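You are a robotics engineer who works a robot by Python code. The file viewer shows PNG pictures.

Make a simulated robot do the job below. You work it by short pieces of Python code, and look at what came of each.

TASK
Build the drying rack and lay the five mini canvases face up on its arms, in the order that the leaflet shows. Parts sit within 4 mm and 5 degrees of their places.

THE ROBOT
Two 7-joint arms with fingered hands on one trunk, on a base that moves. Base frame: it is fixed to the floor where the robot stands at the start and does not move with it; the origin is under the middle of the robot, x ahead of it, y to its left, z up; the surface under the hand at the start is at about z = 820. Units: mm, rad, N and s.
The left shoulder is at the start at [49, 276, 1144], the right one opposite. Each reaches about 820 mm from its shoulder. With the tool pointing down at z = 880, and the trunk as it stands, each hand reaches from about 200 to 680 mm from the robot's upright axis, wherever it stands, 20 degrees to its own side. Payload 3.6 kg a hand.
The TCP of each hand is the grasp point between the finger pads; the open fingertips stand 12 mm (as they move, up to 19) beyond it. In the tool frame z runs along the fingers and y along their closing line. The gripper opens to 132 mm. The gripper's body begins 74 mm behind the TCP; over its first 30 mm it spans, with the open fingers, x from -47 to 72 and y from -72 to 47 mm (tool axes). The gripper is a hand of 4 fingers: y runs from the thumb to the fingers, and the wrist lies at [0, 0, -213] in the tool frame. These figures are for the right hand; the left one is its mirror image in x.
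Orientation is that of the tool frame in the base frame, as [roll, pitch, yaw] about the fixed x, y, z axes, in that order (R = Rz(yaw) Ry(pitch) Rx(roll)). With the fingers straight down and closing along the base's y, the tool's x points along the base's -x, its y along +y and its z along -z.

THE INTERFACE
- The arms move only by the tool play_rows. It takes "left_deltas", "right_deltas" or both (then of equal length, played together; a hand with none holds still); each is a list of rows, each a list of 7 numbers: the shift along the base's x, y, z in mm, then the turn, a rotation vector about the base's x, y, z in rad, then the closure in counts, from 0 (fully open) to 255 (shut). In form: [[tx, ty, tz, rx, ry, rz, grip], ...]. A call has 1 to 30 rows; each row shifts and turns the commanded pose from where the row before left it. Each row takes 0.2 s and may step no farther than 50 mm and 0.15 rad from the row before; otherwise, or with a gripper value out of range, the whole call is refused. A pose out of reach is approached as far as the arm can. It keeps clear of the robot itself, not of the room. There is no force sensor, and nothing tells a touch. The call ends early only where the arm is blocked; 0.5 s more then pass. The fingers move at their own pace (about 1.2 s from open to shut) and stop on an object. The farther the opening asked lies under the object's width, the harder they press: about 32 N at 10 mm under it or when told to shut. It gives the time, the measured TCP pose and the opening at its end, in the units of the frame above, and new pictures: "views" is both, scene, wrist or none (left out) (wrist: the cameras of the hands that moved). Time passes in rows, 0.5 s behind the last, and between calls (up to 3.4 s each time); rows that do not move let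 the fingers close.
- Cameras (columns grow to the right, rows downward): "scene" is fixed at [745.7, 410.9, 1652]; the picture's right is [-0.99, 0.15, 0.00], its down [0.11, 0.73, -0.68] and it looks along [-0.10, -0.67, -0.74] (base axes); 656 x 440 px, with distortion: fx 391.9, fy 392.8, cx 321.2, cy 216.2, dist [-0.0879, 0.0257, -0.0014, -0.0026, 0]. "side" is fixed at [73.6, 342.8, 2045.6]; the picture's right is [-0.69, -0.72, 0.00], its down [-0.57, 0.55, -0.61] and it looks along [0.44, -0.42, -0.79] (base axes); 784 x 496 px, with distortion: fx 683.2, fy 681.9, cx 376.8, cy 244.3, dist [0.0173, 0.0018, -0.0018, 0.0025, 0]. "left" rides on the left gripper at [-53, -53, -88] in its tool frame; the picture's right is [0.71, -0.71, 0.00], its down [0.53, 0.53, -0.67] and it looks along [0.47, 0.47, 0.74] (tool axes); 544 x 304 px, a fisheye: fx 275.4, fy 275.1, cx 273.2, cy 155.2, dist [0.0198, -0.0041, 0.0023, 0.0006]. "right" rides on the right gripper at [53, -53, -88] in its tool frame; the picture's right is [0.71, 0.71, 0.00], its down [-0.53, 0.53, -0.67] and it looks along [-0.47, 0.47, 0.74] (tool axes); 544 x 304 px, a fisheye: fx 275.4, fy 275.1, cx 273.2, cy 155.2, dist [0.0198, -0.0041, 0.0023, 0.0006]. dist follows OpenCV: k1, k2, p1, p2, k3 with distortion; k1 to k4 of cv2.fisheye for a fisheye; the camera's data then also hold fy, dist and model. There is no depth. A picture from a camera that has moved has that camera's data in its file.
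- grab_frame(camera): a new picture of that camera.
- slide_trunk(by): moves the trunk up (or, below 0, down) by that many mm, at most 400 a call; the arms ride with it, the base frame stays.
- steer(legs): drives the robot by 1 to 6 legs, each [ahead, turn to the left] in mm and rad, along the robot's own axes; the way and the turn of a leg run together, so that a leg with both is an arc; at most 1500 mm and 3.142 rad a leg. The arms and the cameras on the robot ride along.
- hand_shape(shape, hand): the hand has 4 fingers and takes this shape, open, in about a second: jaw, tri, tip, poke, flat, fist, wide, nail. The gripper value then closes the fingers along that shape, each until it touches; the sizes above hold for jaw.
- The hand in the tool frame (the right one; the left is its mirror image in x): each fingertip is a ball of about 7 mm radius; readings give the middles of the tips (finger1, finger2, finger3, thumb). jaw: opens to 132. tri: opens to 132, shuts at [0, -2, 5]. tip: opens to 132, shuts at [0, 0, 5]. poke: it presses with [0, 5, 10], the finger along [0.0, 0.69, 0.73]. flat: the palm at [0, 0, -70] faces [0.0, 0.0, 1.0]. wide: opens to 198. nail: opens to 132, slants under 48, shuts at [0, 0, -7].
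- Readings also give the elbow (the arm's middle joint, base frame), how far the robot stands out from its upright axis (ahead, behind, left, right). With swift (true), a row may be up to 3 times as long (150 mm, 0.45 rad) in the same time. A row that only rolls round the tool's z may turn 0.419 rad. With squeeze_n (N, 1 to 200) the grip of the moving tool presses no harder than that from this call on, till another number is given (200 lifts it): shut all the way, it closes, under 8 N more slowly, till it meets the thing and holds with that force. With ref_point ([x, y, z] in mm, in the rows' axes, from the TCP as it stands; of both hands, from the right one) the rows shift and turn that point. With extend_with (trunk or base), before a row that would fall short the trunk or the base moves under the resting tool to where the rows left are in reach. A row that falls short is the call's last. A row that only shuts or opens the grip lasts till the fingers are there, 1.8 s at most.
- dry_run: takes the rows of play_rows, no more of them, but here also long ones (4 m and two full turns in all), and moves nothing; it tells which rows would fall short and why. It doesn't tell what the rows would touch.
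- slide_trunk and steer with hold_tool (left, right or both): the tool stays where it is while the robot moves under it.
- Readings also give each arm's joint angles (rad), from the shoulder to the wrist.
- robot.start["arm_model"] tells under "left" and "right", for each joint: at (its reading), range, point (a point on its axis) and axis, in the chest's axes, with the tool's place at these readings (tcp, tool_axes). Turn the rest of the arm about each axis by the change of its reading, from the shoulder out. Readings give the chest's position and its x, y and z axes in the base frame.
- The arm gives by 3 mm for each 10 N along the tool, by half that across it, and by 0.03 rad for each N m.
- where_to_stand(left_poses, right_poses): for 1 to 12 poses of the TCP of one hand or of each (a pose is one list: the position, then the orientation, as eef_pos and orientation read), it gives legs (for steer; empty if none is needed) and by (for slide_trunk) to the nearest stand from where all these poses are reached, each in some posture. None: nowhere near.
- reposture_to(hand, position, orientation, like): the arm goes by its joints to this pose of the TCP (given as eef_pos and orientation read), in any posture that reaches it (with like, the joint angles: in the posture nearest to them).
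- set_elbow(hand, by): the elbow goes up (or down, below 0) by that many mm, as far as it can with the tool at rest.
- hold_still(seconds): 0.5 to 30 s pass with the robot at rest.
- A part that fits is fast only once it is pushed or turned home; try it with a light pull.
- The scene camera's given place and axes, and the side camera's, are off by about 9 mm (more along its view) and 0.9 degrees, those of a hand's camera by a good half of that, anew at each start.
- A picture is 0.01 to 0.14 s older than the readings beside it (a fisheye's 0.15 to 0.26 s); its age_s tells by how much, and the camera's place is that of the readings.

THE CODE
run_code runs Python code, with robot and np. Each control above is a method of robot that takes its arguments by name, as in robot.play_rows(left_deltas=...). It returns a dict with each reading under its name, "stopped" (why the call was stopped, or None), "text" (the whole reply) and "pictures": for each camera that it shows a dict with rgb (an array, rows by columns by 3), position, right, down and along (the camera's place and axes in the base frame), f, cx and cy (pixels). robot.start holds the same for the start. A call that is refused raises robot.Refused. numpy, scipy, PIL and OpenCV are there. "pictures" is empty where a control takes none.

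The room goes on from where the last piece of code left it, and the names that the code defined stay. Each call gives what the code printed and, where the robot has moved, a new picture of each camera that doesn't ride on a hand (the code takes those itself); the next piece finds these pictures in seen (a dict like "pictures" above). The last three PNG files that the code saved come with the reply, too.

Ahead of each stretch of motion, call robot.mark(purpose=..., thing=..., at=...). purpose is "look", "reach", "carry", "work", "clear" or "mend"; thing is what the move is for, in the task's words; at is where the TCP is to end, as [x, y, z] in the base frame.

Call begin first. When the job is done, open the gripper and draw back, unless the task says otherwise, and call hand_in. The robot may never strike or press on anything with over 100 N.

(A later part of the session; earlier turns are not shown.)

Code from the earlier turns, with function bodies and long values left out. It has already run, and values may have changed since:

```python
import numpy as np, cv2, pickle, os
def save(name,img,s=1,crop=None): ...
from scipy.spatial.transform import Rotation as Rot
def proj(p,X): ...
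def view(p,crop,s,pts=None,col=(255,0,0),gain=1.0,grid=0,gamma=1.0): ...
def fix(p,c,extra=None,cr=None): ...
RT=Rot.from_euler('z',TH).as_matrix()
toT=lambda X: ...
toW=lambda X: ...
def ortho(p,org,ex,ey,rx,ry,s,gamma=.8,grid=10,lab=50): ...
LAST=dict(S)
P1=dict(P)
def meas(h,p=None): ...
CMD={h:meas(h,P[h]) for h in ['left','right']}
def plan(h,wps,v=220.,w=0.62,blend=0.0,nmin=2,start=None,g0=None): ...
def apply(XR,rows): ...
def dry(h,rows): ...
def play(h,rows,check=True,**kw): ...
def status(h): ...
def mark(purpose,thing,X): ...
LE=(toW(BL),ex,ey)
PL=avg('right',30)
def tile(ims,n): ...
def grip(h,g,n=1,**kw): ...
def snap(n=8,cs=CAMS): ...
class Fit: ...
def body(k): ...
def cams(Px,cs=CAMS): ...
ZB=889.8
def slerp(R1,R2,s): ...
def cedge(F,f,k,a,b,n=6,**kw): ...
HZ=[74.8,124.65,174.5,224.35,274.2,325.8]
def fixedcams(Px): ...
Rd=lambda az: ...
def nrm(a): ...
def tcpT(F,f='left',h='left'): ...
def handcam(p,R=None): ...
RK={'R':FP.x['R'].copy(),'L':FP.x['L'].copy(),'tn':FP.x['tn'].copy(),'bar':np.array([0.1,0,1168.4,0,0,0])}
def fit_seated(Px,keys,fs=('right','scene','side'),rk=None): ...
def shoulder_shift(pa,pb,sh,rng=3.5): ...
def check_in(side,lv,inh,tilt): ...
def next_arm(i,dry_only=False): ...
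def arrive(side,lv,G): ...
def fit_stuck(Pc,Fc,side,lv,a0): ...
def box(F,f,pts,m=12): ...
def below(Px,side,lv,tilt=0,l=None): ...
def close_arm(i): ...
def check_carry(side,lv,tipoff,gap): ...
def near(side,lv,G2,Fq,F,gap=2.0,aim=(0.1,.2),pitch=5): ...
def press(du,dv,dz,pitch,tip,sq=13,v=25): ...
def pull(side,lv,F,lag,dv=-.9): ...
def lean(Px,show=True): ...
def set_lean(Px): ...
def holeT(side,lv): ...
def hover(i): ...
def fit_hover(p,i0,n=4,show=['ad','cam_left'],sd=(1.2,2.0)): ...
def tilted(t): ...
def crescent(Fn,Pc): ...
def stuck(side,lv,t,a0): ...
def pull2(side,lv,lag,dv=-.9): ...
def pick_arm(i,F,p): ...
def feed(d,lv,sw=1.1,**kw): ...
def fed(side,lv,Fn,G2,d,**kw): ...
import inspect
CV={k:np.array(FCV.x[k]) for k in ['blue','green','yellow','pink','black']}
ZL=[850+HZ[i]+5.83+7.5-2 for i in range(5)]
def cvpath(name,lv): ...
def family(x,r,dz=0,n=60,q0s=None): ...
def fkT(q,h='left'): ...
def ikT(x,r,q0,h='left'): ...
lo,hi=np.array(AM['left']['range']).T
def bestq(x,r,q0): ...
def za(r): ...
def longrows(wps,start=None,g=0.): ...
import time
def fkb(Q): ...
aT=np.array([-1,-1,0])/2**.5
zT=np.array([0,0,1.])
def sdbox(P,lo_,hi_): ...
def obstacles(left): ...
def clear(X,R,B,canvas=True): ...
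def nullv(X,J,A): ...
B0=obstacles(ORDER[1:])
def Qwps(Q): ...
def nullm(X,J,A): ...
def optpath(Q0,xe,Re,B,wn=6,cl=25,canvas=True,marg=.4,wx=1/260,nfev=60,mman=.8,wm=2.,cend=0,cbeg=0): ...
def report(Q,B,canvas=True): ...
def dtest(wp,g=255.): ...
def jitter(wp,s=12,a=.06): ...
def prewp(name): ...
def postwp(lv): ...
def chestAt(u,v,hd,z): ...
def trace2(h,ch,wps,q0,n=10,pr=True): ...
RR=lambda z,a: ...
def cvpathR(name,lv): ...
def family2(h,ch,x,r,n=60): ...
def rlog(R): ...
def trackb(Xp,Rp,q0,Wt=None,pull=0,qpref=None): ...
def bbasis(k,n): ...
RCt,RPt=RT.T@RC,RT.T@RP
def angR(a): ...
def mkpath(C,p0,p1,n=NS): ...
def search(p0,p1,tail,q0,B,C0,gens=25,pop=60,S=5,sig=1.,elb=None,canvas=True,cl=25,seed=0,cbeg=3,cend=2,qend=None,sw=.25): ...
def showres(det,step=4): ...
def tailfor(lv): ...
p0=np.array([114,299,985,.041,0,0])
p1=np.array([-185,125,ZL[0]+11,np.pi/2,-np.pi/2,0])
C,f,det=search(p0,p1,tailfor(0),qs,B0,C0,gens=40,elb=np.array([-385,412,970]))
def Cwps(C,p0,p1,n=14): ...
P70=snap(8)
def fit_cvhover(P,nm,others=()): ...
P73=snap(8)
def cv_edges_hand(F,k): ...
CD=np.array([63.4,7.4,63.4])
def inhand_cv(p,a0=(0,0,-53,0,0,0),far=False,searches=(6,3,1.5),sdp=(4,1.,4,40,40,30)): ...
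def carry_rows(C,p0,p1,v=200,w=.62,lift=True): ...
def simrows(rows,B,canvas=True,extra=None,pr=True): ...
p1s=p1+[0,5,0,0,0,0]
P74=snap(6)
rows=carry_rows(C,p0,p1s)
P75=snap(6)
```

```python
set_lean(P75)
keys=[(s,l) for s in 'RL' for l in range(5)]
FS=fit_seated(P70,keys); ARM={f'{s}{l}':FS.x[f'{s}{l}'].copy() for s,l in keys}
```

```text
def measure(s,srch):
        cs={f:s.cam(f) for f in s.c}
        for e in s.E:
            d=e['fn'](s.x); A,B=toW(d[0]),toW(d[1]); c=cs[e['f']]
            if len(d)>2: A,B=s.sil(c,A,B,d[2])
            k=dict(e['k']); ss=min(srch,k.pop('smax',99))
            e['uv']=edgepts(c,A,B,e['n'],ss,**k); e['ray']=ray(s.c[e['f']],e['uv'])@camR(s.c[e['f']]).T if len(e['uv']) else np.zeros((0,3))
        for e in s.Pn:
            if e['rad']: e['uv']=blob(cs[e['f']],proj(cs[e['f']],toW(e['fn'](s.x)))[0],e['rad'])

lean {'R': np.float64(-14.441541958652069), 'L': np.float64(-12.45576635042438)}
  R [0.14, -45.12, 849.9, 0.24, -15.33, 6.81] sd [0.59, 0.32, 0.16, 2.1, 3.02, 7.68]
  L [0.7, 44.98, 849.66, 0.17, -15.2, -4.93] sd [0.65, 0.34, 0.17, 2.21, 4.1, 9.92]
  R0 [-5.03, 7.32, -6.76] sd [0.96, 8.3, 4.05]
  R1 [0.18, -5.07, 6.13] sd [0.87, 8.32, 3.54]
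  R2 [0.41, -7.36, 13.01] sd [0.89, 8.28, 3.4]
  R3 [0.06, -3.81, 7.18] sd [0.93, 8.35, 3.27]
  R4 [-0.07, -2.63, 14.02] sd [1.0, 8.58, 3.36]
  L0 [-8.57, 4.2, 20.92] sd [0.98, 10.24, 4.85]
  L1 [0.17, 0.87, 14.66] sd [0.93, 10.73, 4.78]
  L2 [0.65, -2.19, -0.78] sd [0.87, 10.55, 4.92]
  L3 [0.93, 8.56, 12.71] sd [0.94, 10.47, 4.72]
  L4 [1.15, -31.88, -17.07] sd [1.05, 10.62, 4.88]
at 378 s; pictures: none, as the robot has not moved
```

```python
FMASK=np.zeros((304,544),np.uint8)
def poly(m,pts): cv2.fillPoly(m,[np.round(np.array(pts)/3).astype(np.int32)],1)
poly(FMASK,[(330,912),(345,850),(380,620),(410,500),(470,410),(500,378),(550,375),(630,340),(660,322),(720,328),(780,350),(800,400),(780,450),(740,468),(690,470),(592,525),(580,700),(565,860),(555,912)])
poly(FMASK,[(1290,912),(1288,850),(1255,620),(1225,470),(1190,420),(1160,372),(1110,365),(975,368),(930,342),(870,340),(828,385),(835,440),(900,485),(960,522),(1052,540),(1045,860),(1055,912)])
FMASK2=np.zeros((304,544),np.uint8)   # far fingers
poly(FMASK2,[(545,912),(565,720),(625,580),(670,500),(740,475),(800,495),(795,540),(748,620),(685,770),(670,912)])
poly(FMASK2,[(1065,912),(1060,720),(1005,580),(955,500),(880,475),(825,495),(830,540),(882,620),(942,770),(955,912)])
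OMASK=np.zeros((304,544),np.uint8)   # open to 36 mm
poly(OMASK,[(325,912),(285,470),(340,340),(400,318),(500,255),(530,232),(640,238),(685,290),(675,360),(560,385),(480,470),(505,640),(535,850),(555,912)])
poly(OMASK,[(1300,912),(1365,460),(1320,350),(1260,315),(1110,285),(1030,238),(960,255),(945,310),(1000,390),(1070,445),(1170,490),(1090,720),(1065,860),(1055,912)])
OMASK2=np.zeros((304,544),np.uint8)
poly(OMASK2,[(525,912),(520,780),(585,600),(630,525),(690,525),(715,580),(670,690),(632,830),(630,912)]); poly(OMASK2,[(1095,912),(1095,780),(1040,600),(995,525),(935,525),(912,580),(955,690),(995,830),(990,912)])
RMASK=np.zeros((304,544),np.uint8)
poly(RMASK,[(430,912),(320,420),(350,110),(440,38),(510,90),(495,270),(520,420),(570,590),(630,600),(670,912)]); poly(RMASK,[(1040,912),(1050,620),(1100,590),(1150,620),(1170,700),(1245,380),(1200,100),(1260,55),(1350,100),(1440,430),(1350,912)])
def rayseg(C,P,A,B,r):
    """does the sight line from C to each P pass within r of segment AB (before P)?"""
    d=P-C; L=np.linalg.norm(d,axis=1); d=d/L[:,None]; ts=np.linspace(0,1,max(3,int(np.linalg.norm(B-A)/max(r*.5,2))))[:,None]; S_=A+(B-A)*ts-C
    t=d@S_.T; dist=np.sqrt(np.maximum((S_**2).sum(1)[None]-t*t,0)); return ((dist<r+1.2*t/280*1.5)&(t<L[:,None]-2)&(t>0)).any(1)
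def raybox(C,P,c,R,h,grow=1.):
    o=R.T@(C-c); d=(P-C)@R; d=np.where(np.abs(d)<1e-9,1e-9,d); h=np.array(h)+grow; t1=(-h-o)/d; t2=(h-o)/d; tn=np.minimum(t1,t2).max(1); tf=np.maximum(t1,t2).min(1); return (tn<tf)&(tn<1)&(tf>0)
def armP(x,s,l,t): k=f'{s}{l}'; return body(s)(x,np.array([-15-x[k][0],0,HZ[l]])-t*nrm([1,x[k][1]*1e-3,x[k][2]*1e-3]))
def scene_fit(P,cvs,fs=('left','right','scene','side'),held=None,opened=False,searches=(5,2.5,1.5),hand=True,armsd=(.4,6,6),show=True,lpri=(2.5,4),leansd=4):
    """cvs: name -> (pose, sd)"""
    cs=cams(P,[f for f in fs if f in('left','right')]); cs.update({k:v for k,v in fixedcams(P).items() if k in fs})
    pri={'R':(RK['R'],[.4,.3,.15,2,leansd,6]),'L':(RK['L'],[.4,.3,.15,2,leansd,6]),'blk':([30.05,79.9,16.05],[.1,.15,.1]),'rr':([5.83]*4,[.1,.3,.4,.4])}
    for k in ARM: pri[k]=(ARM[k],armsd)
    for k,(p,sd) in cvs.items(): pri[k]=(p,sd); pri[k+'_d']=([63.4,63.4,6.3 if k==held else 7.4],[.3,.3,.5] if k==held else [.12,.12,.1])
    F=Fit(cs,pri,campri={'left':lpri,'right':(1.2,3),'scene':(.25,.25),'side':(.25,.25)})
    q=np.array(LAST['left_joint angles']) if not isinstance(hand,np.ndarray) else hand; X,R,J,A=[a[0] for a in fkb(q[None])]
    caps=[(X+R[:,2]*8,X-R[:,2]*12,26 if not opened else 45),(X-R[:,2]*40,X-R[:,2]*110,50 if not opened else 58),(X-R[:,2]*110,J[5],48),(J[5],J[3],62),(J[3],J[1],70),(X+R@(75*aT-88*zT),X+R@(40*aT-130*zT),26)]
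    def vis(f,Pts,skip):
        x=F.x; c=F.cam(f); C=toT(c['position']); uv=proj(c,np.array([toW(p) for p in Pts])); H,W=c['rgb'].shape[:2]
        ok=(uv[:,0]>4)&(uv[:,0]<W-5)&(uv[:,1]>4)&(uv[:,1]<H-5); ij=np.clip(np.round(uv).astype(int),0,[W-1,H-1])
        if f=='left':
            m=(OMASK if opened else FMASK) if skip==held else ((OMASK|OMASK2) if opened else (FMASK|FMASK2)); ok&=cv2.dilate(m,np.ones((5,5),np.uint8))[ij[:,1],ij[:,0]]==0
        else:
            for a,b,r in caps: ok&=~rayseg(C,Pts,a,b,r)
            if f=='right': ok&=cv2.dilate(RMASK,np.ones((5,5),np.uint8))[ij[:,1],ij[:,0]]==0
        for s in 'LR':
            if skip!=s: ok&=~raybox(C,Pts,body(s)(x,(0,0,170)),cv2.Rodrigues(x[s][3:]*1e-3)[0],(15,15,174),-1 if skip[0]==s else 1.5)
            for l in range(5):
                if skip!=f'{s}{l}': ok&=~rayseg(C,Pts,armP(x,s,l,0),armP(x,s,l,145),5.9)
        ok&=~raybox(C,Pts,np.array([-4,0,1161.]),np.eye(3),(26,76,8))
        for k in cvs:
            if skip!=k: ok&=~raybox(C,Pts,x[k][:3],cv2.Rodrigues(x[k][3:]*1e-3)[0],x[k+'_d'],1.5)
        return ok
    def add(f,fn,skip,step,**kw):
        d=fn(F.x); A_,B_=np.array(d[0],float),np.array(d[1],float); c=F.cam(f)
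        if len(d)>2: A_,B_=[toT(p) for p in F.sil(c,toW(A_),toW(B_),d[2])]
        ts=np.linspace(0,1,41); Pts=A_+(B_-A_)*ts[:,None]; ok=np.r_[False,vis(f,Pts,skip),False]; e=np.flatnonzero(np.diff(ok.astype(int)))
        for a,b in zip(e[::2],e[1::2]-1):
            uv=proj(c,np.array([toW(Pts[a]),toW(Pts[b])])); n=int(min(np.linalg.norm(uv[1]-uv[0])/step,14))
            if n<2: continue
            def g(x,a=ts[a],b=ts[b]):
                d=fn(x); A_,B_=np.asarray(d[0],float),np.asarray(d[1],float); return (A_+(B_-A_)*a,A_+(B_-A_)*b)+tuple(d[2:])
            F.edge(f,g,n=n,**kw)
    for j,f in enumerate(('left','right','scene','side')):
        if f not in fs: continue
        C=toT(F.cam(f)['position']); step=7 if f=='left' else 4; kw=dict(minstr=1.8,sg=.35 if f=='left' else .45,smax=99 if f=='left' else 2.5)
        for k in cvs:
            B_=body(k); lc=cv2.Rodrigues(F.x[k][3:]*1e-3)[0].T@(C-F.x[k][:3]); dd=F.x[k+'_d']
            for ax in range(3):
                o1,o2=[a for a in range(3) if a!=ax]
                for s1 in(-1,1):
                    for s2 in(-1,1):
                        v1=(s1*lc[o1]-dd[o1]); v2=(s2*lc[o2]-dd[o2])
                        if v1<0 and v2<0: continue
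                        a=np.zeros(3); a[o1]=s1; a[o2]=s2; b=a.copy(); a[ax]=-.95 if ax<2 else -.7; b[ax]=-a[ax]
                        thin=[o for o in(o1,o2) if o!=2]; vv={o1:v1,o2:v2}
                        if ax<2 and vv[thin[0]]>0 and vv[thin[0]]/np.linalg.norm(lc)*14.8/np.linalg.norm(lc)*F.c[f]['f']<3 and v1>0 and v2>0: continue
                        add(f,lambda x,a=a,b=b,B_=B_,k=k:(B_(x,a*x[k+'_d']),B_(x,b*x[k+'_d'])),k,step if ax<2 else 3,**kw)
        for s in 'LR':
            for su in(-1,1):
                for sv in(-1,1):
                    lc=C-F.x[s][:3]
                    if su*lc[0]<18 and sv*lc[1]<18: continue
                    if su*lc[0]>15 and sv*lc[1]>15 and f!='left' and f!='right': continue
                    add(f,lambda x,s=s,su=su,sv=sv:(body(s)(x,(su*14.93,sv*14.93,48)),body(s)(x,(su*14.93,sv*14.93,296))),s,step*1.5,**kw)
            for l in range(5):
                for sd_ in(-1,1): add(f,lambda x,s=s,l=l,sd_=sd_,j=j:(armP(x,s,l,12),armP(x,s,l,143),sd_*x['rr'][j]),f'{s}{l}',step*2.5,**{**kw,'sg':.5})
        if f in('left','right'):
            b=lambda x:x['blk']
            add(f,lambda x:((-b(x)[0],-76,ZB),(-b(x)[0],76,ZB)),'blk',step,**kw)
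            for sv in(-1,1):
                add(f,lambda x,sv=sv:((-26,sv*b(x)[1],ZB),(26,sv*b(x)[1],ZB)),'blk',step,**kw)
                if f=='left' or sv<0: add(f,lambda x,sv=sv:((-b(x)[0],sv*b(x)[1],853),(-b(x)[0],sv*b(x)[1],886)),'blk',step,**kw)
    F.solve(searches=searches,show=(['L','R']+[k+t for k in cvs for t in('','_d')]+['cam_'+f for f in fs if f in('left','right')]) if show else [])
    return F
def flat_from_hand(a,X,R):
    """in-hand pose (hand-down convention) -> flat canvas pose in T"""
    D=RT.T@R@(RT.T@Rd(-90)).T; D0=RPt@(RT.T@Rd(-90)).T
    return np.r_[toT(X)+D@a[:3],Rot.from_matrix(D@cv2.Rodrigues(a[3:]*1e-3)[0]@D0.T).as_rotvec()*1e3]
ARM={k:np.array([0,0,d]) for k,d in dict(R0=9,L0=14,R1=2,L1=22,R2=20,L2=5,R3=3,L3=8,R4=0,L4=5).items()}
Xm,Rm=meas('left',P75['left']); g0=flat_from_hand(np.array([-1.7,.8,-55,0,19,-5.]),Xm,Rm); print(g0)
t0=time.time(); F=scene_fit(P75,{'blue':(g0,[4,4,4,30,30,30])},held='blue',armsd=(.4,12,10)); print(time.time()-t0,len(F.E)); print(tcpT(F)[0])
save('a.png',F.draw('left',(90,0,544,260),4)); save('b.png',tile([F.draw('scene',(240,60,380,240),5),F.draw('side',(375,60,535,280),4)],2)); save('c.png',F.draw('right',(170,0,430,200),6))
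```

```text
[-133.   128.5  946.2    3.2    0.8  -18.1]
Traceback (most recent call last):
  File "code36", line 61, in solve
    s.measure(sr); o=least_squares(s.res,np.concatenate([s.x[k] for k in s.pri]),x_scale=np.concatenate([np.ones(len(s.x[k]))*s.pri[k][1] for k in s.pri]),max_nfev=15); i=0
    ~~~~~~~~~^^^^
  File "code36", line 36, in measure
    d=e['fn'](s.x); A,B=toW(d[0]),toW(d[1]); c=cs[e['f']]
  File "code285", line 55, in g
    d=fn(x); A_,B_=np.asarray(d[0],float),np.asarray(d[1],float); return (A_+(B_-A_)*a,A_+(B_-A_)*b)+tuple(d[2:])
  File "code285", line 83, in <lambda>
    add(f,lambda x:((-b(x)[0],-76,ZB),(-b(x)[0],76,ZB)),'blk',step,**kw)
                      ~^^^
TypeError: 'numpy.ndarray' object is not callable
at 378 s; pictures: none, as the robot has not moved
```

```python
SCENE_SRC=inspect.getsource(scene_fit)
SCENE_SRC=SCENE_SRC.replace("b=lambda x:x['blk']","bk=lambda x:x['blk']").replace("-b(x)","-bk(x)").replace("*b(x)","*bk(x)"); exec(SCENE_SRC)
t0=time.time(); F=scene_fit(P75,{'blue':(g0,[4,4,4,30,30,30])},held='blue',armsd=(.4,12,10)); print(time.time()-t0,len(F.E)); print(tcpT(F)[0])
save('a.png',F.draw('left',(90,0,544,260),4)); save('b.png',tile([F.draw('scene',(240,60,380,240),5),F.draw('side',(375,60,535,280),4)],2)); save('c.png',F.draw('right',(170,0,430,200),6))
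```

```text
L [0.5, 44.97, 849.84, 0.3, -12.62, -1.01] sd [0.3, 0.22, 0.13, 1.43, 1.86, 3.83]
  R [0.35, -45.0, 849.93, 0.99, -12.67, -0.13] sd [0.28, 0.23, 0.13, 1.43, 1.81, 3.68]
  blue [-133.64, 130.19, 945.94, -15.2, 1.03, -29.64] sd [0.3, 0.28, 0.28, 2.07, 2.26, 2.02]
  blue_d [63.2, 63.49, 5.75] sd [0.17, 0.12, 0.06]
  cam_left [-0.71, 0.84, 1.1, 0.44, -0.2, 0.16] sd [0.48, 0.54, 0.42, 2.0, 1.61, 1.49]
  cam_right [-0.03, 0.02, -0.37, -0.11, 0.25, 2.26] sd [0.67, 0.79, 0.56, 1.78, 1.49, 1.62]
113.58375692367554 103
[-187.9  131.5  946.3]
at 378 s; pictures: a.png, b.png, c.png
```

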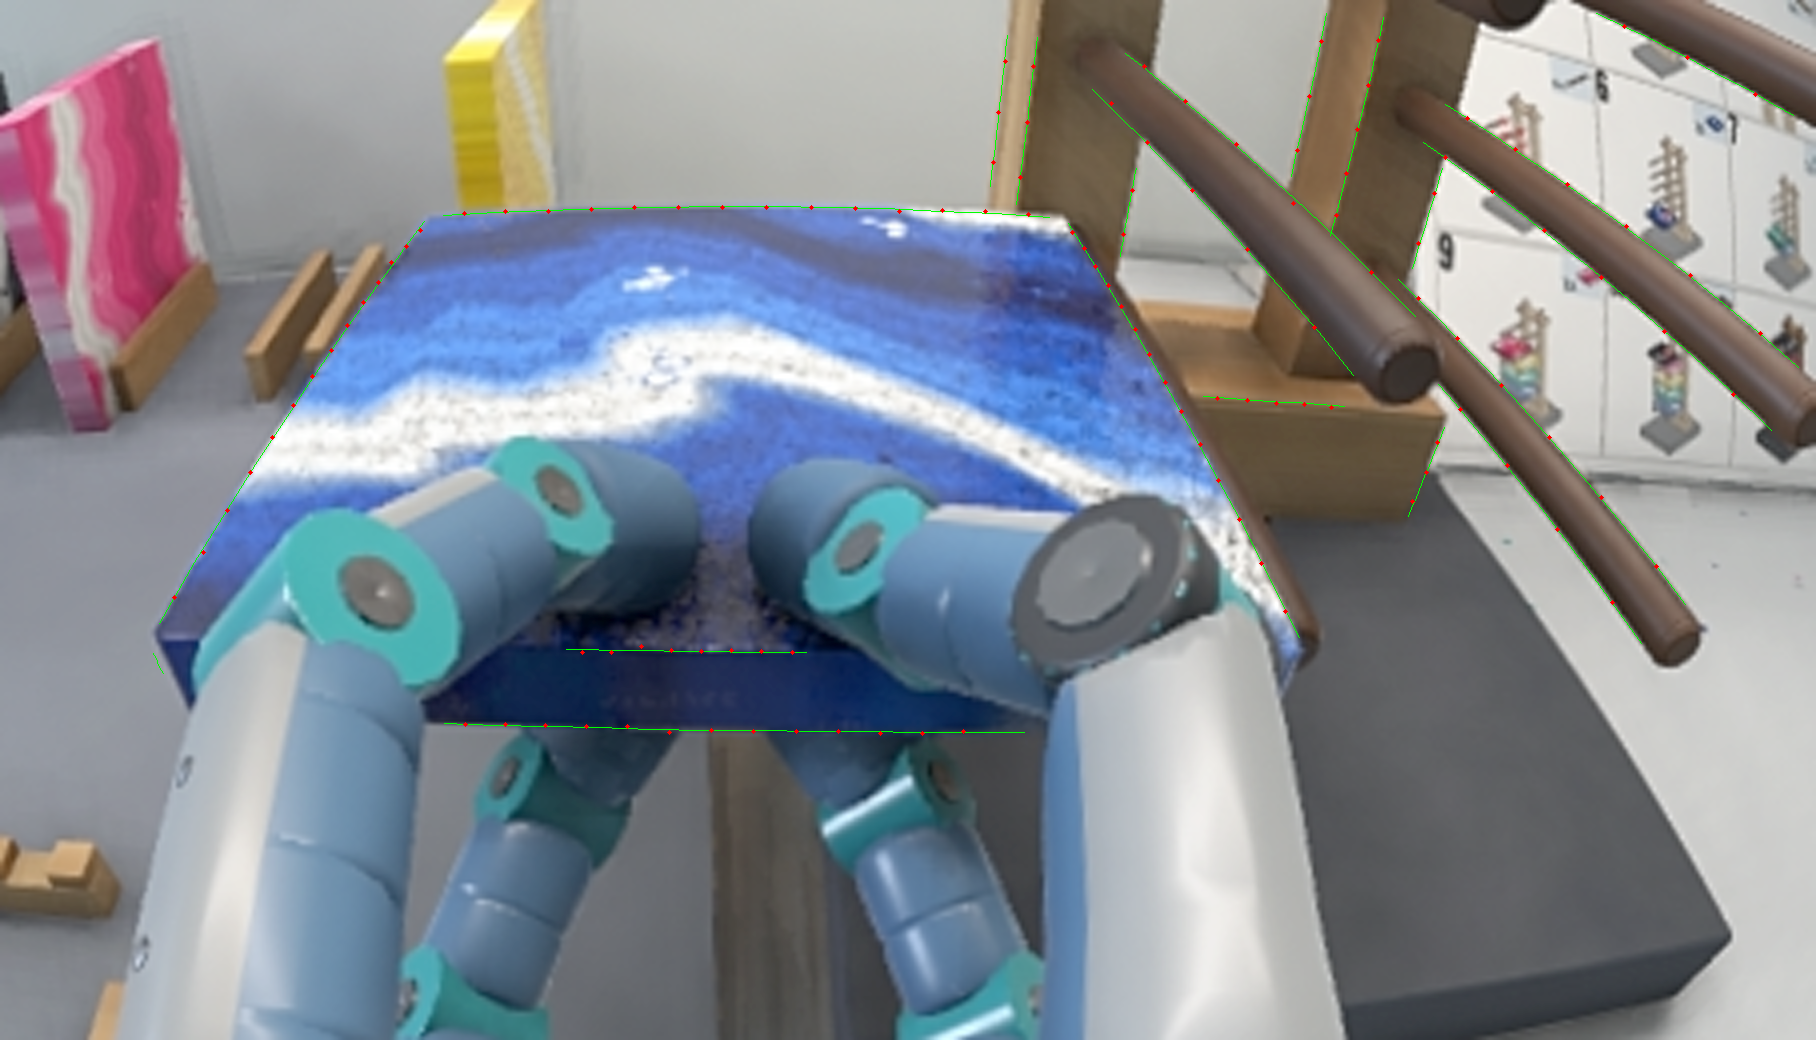

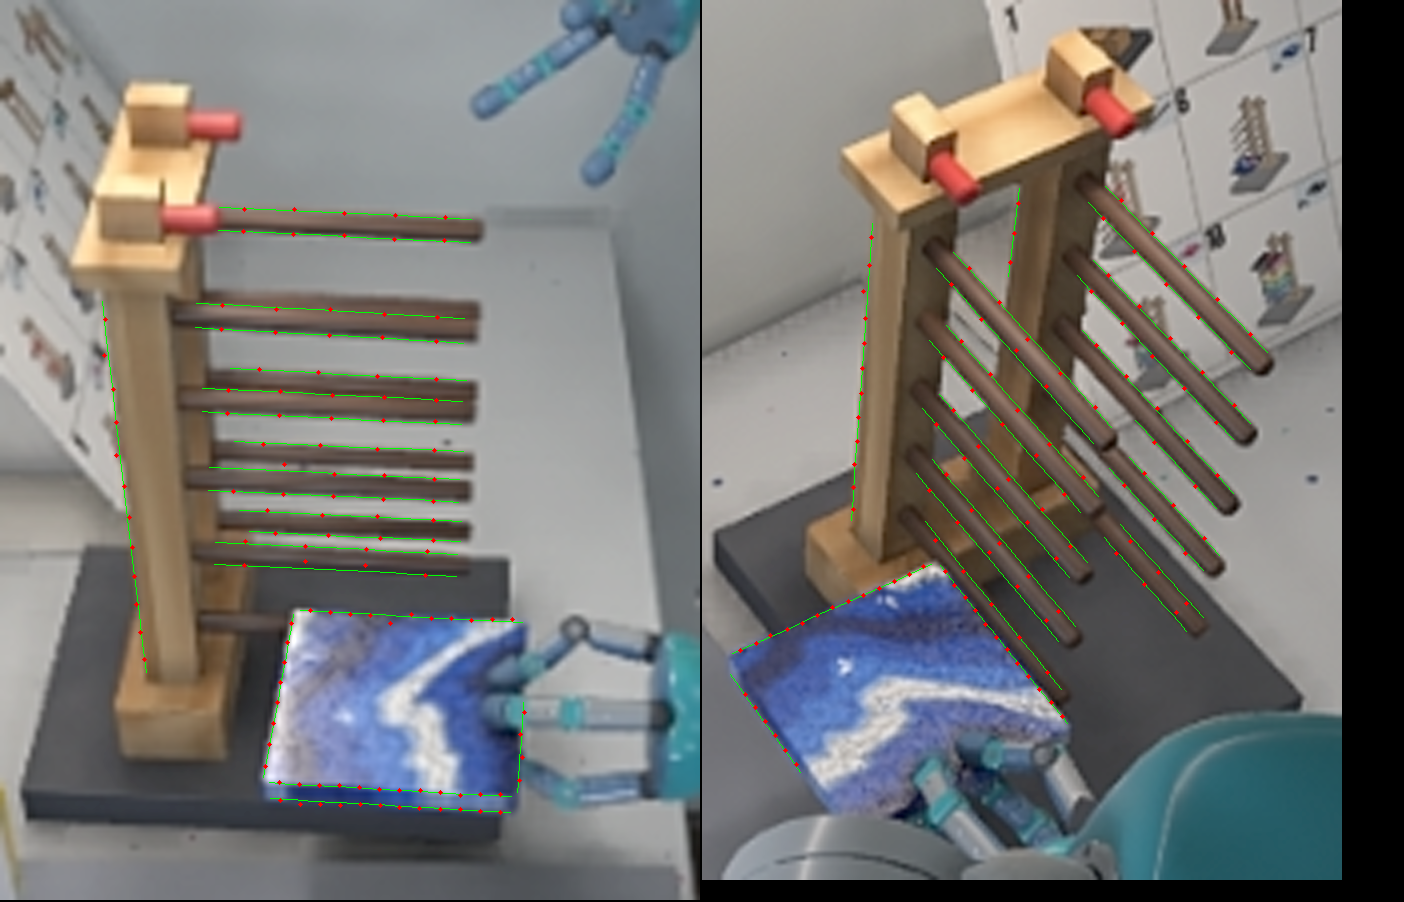

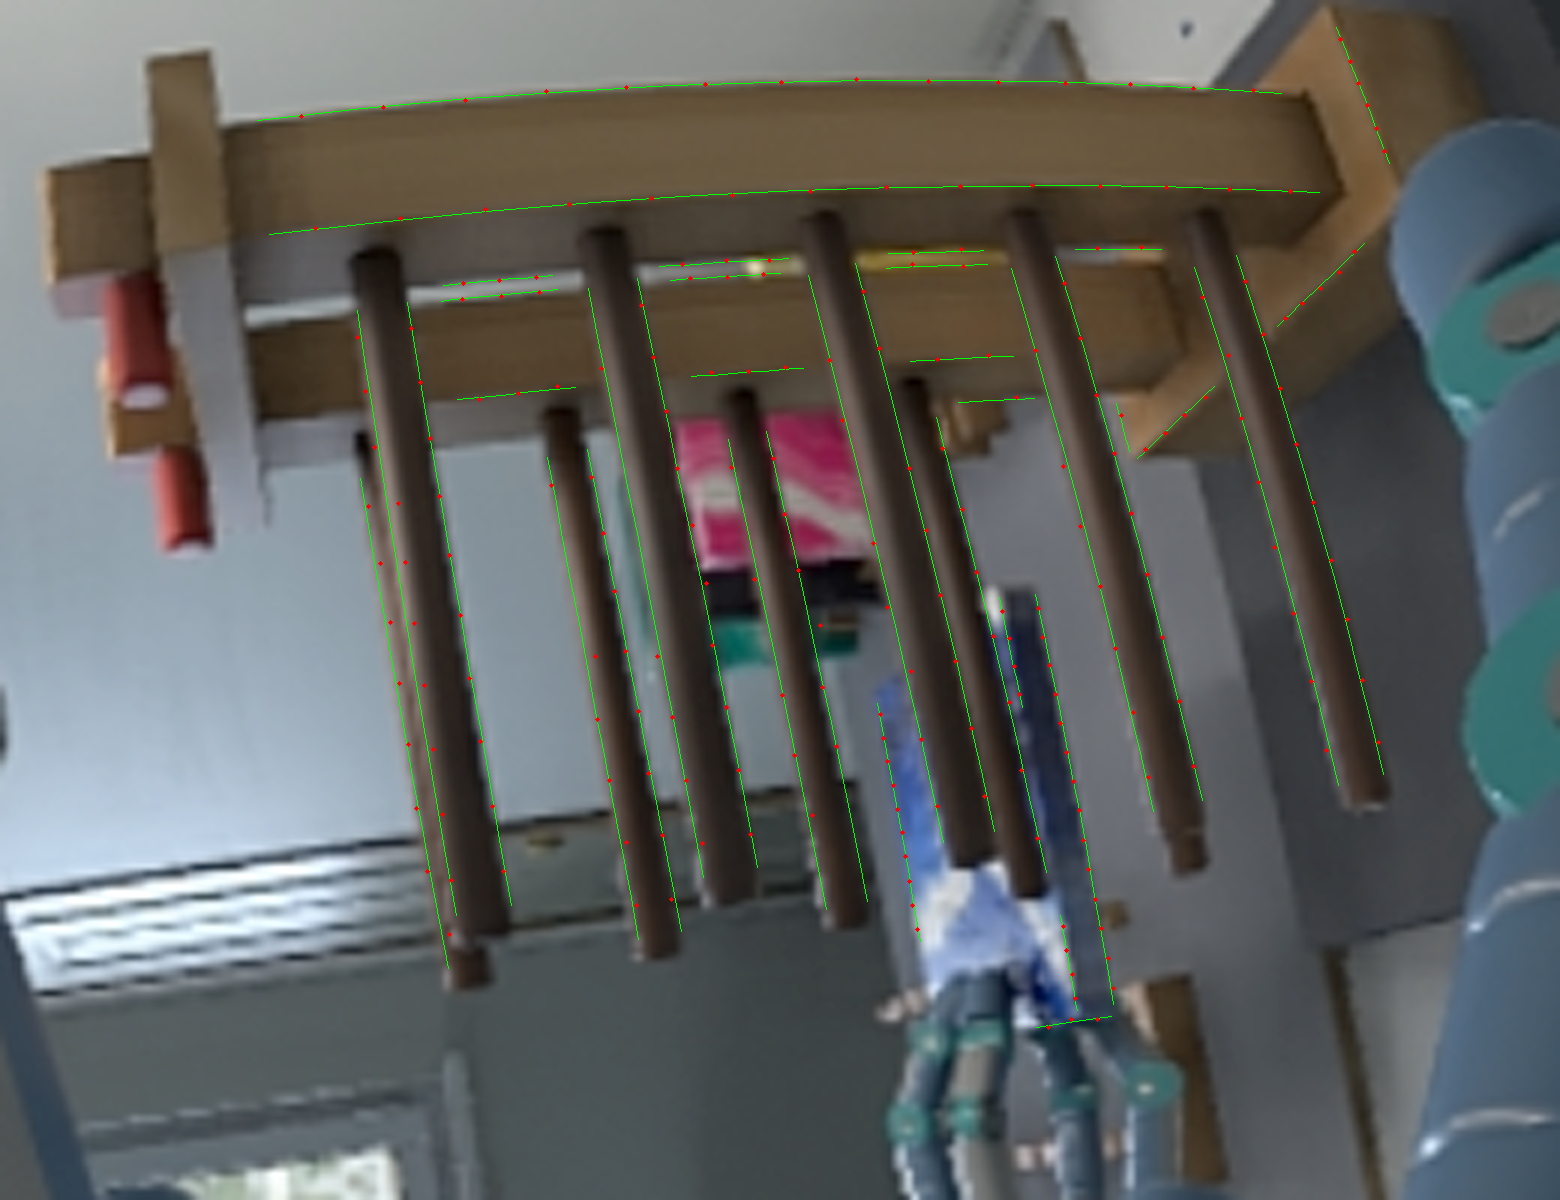

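```python
print({k:F.x[k].round(1).tolist() for k in ARM})
import linecache,re
ks=sorted([k for k in linecache.cache if k.startswith('code')],key=lambda k:int(k[4:]))
print(len(ks),ks[0],ks[-1])
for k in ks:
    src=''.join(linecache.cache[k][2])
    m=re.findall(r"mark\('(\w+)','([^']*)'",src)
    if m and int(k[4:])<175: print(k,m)
```

```text
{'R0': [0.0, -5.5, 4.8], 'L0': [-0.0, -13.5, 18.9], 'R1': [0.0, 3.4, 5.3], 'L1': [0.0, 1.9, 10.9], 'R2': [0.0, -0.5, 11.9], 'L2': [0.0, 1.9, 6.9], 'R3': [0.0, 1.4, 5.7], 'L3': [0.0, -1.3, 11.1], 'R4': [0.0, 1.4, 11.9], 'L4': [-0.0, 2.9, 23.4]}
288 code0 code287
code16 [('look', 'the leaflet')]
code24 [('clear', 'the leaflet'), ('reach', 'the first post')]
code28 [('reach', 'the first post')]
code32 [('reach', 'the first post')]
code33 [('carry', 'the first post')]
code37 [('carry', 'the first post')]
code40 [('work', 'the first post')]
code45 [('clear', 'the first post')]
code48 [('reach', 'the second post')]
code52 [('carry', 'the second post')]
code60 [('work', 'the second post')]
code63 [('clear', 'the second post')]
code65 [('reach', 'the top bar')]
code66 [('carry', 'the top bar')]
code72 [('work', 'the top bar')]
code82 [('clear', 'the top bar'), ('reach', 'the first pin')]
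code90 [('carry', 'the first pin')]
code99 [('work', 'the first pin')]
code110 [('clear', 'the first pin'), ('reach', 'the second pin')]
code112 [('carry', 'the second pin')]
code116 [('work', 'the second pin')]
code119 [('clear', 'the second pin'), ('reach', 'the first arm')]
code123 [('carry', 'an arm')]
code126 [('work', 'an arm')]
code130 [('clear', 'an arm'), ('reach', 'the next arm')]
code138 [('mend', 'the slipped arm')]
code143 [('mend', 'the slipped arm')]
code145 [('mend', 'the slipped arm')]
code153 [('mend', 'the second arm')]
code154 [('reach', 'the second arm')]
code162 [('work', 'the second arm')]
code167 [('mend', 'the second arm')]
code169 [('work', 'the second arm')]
at 378 s; pictures: none, as the robot has not moved
```

```python
pl=fix(PL,'right')
save('a.png',ortho(pl,*LE,(318,392),(102,20),14,grid=0,gamma=.5))
save('b.png',ortho(pl,*LE,(5,400),(195,20),4.6,grid=0,gamma=.8))
save('c.png',view(PL,(150,60,400,250),7,gamma=.6))
```

```text
at 378 s; pictures: a.png, b.png, c.png
```

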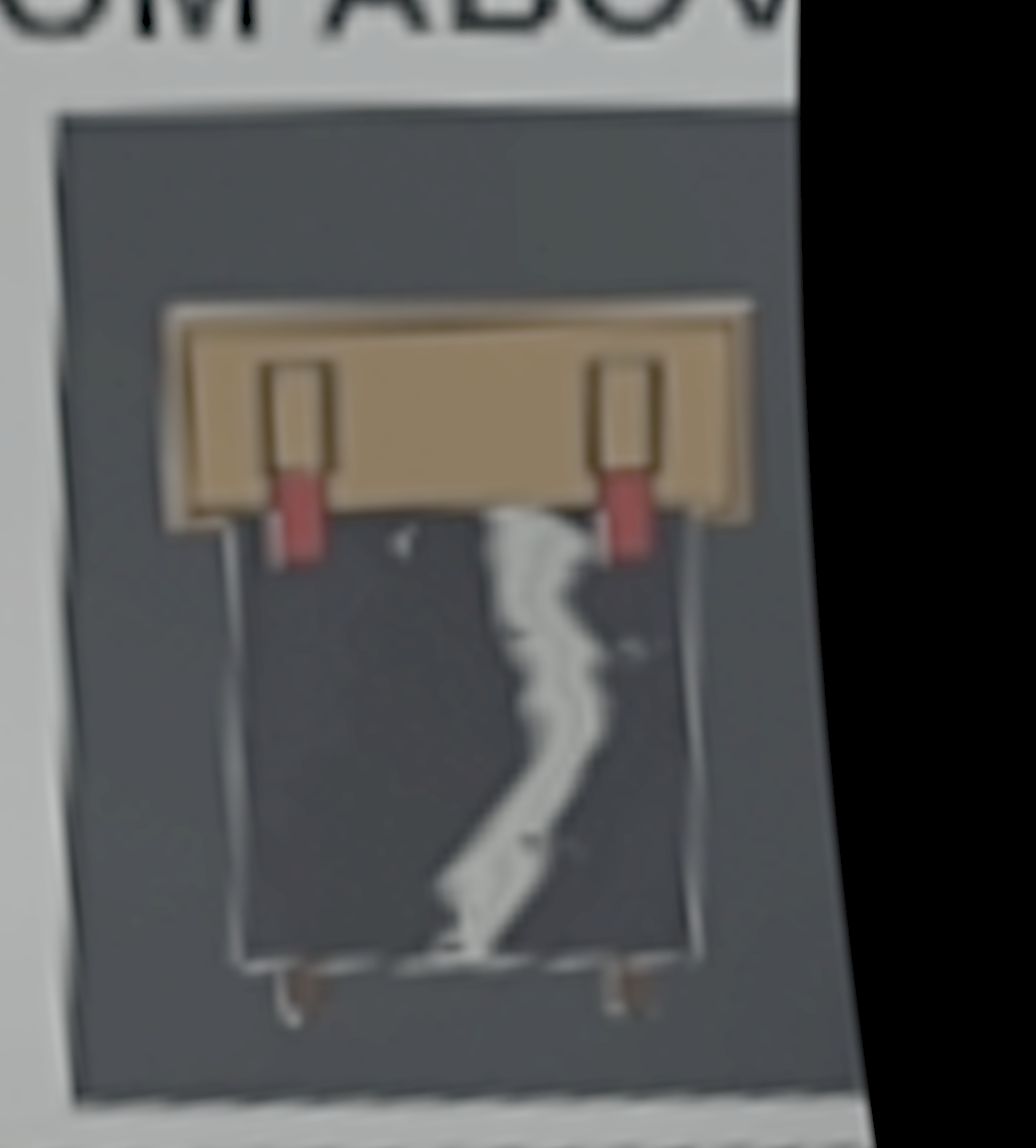

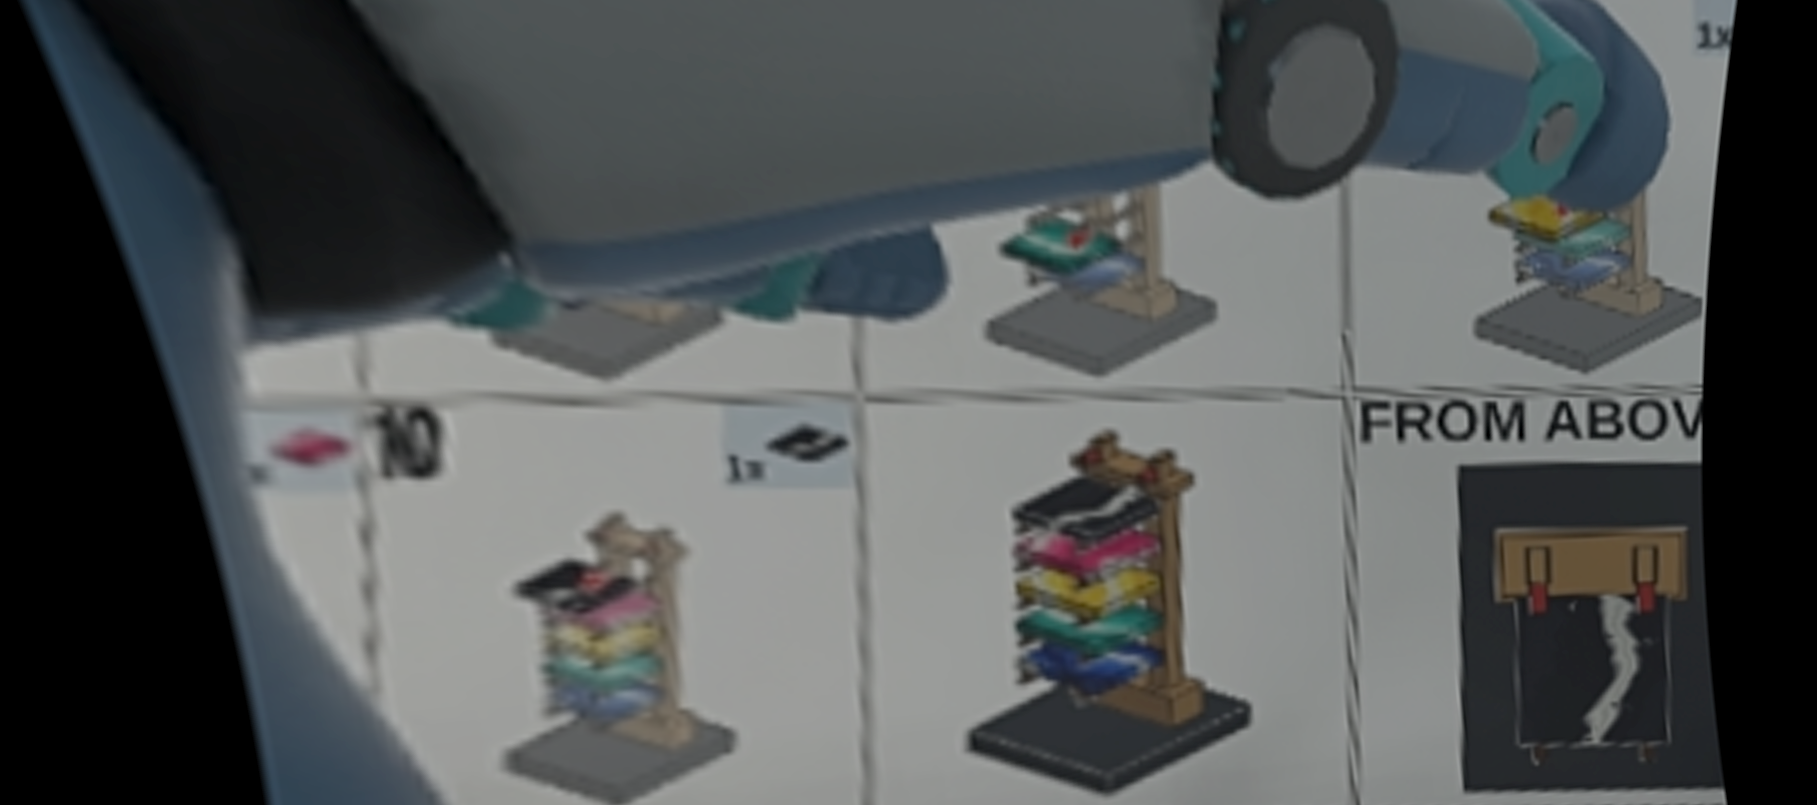

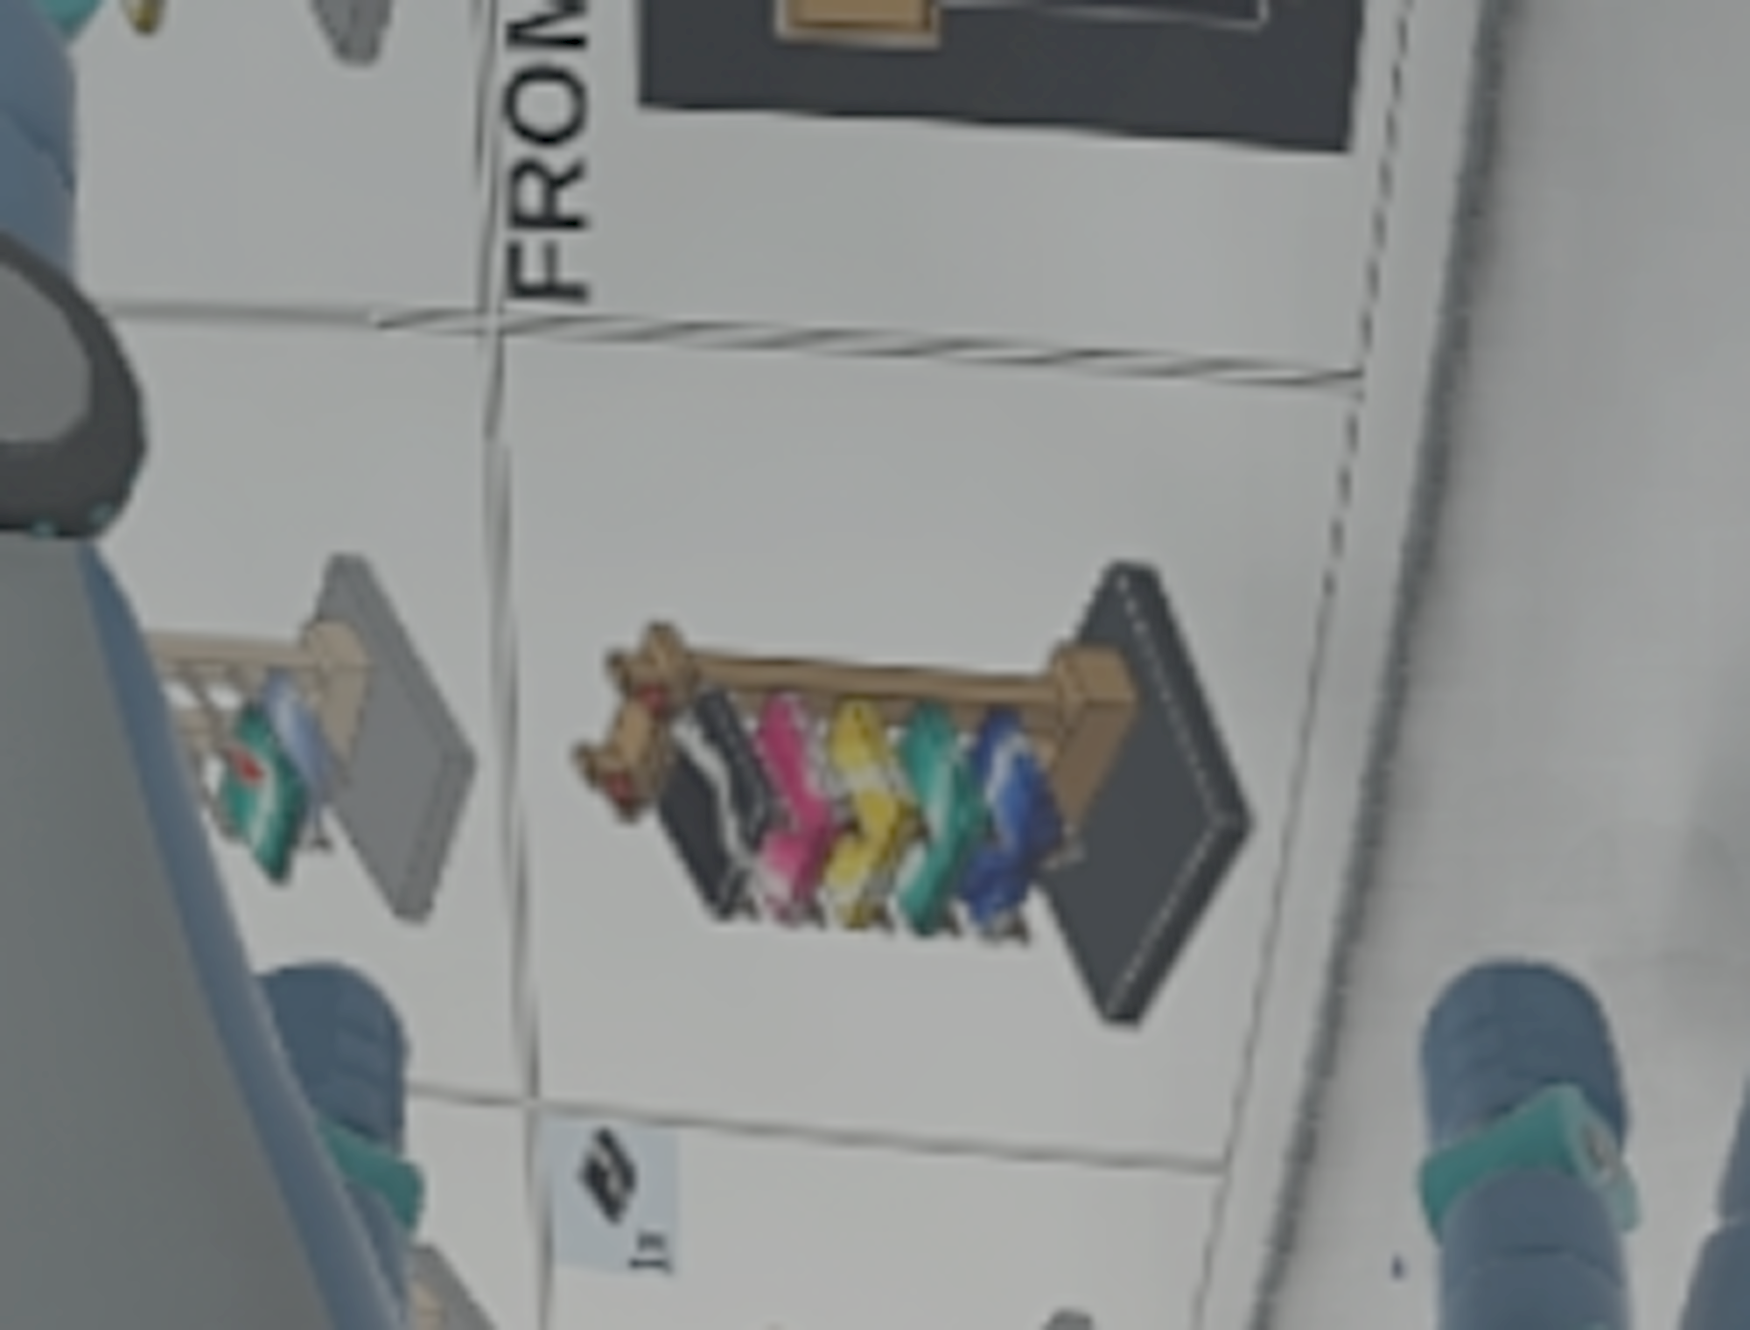

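```python
def faceview(p,nm,s=4,gamma=.6):
    c=CV[nm]; Rc=RT@cv2.Rodrigues(c[3:]*1e-3)[0]; return ortho(p,toW(c[:3])-Rc[:,1]*7.4,Rc[:,0],Rc[:,2],(-66,66),(66,-66),s,grid=0,gamma=gamma)
ims=[faceview(fix(P70['left'],'left'),'black'),faceview(F.cam('left'),'black'),faceview(fix(P1['left'],'left'),'black')]
lf=ortho(pl,*LE,(332,370),(68,30),528/38,grid=0,gamma=.55)
ims2=[faceview(F.cam('left'),'green'),faceview(F.cam('left'),'pink'),faceview(fix(P70['left'],'left'),'blue')]
save('a.png',tile(ims+[lf]+ims2[:2],3))
save('b.png',ortho(pl,*LE,(215,285),(108,22),13,grid=0,gamma=.7))
```

```text
at 378 s; pictures: a.png, b.png
```

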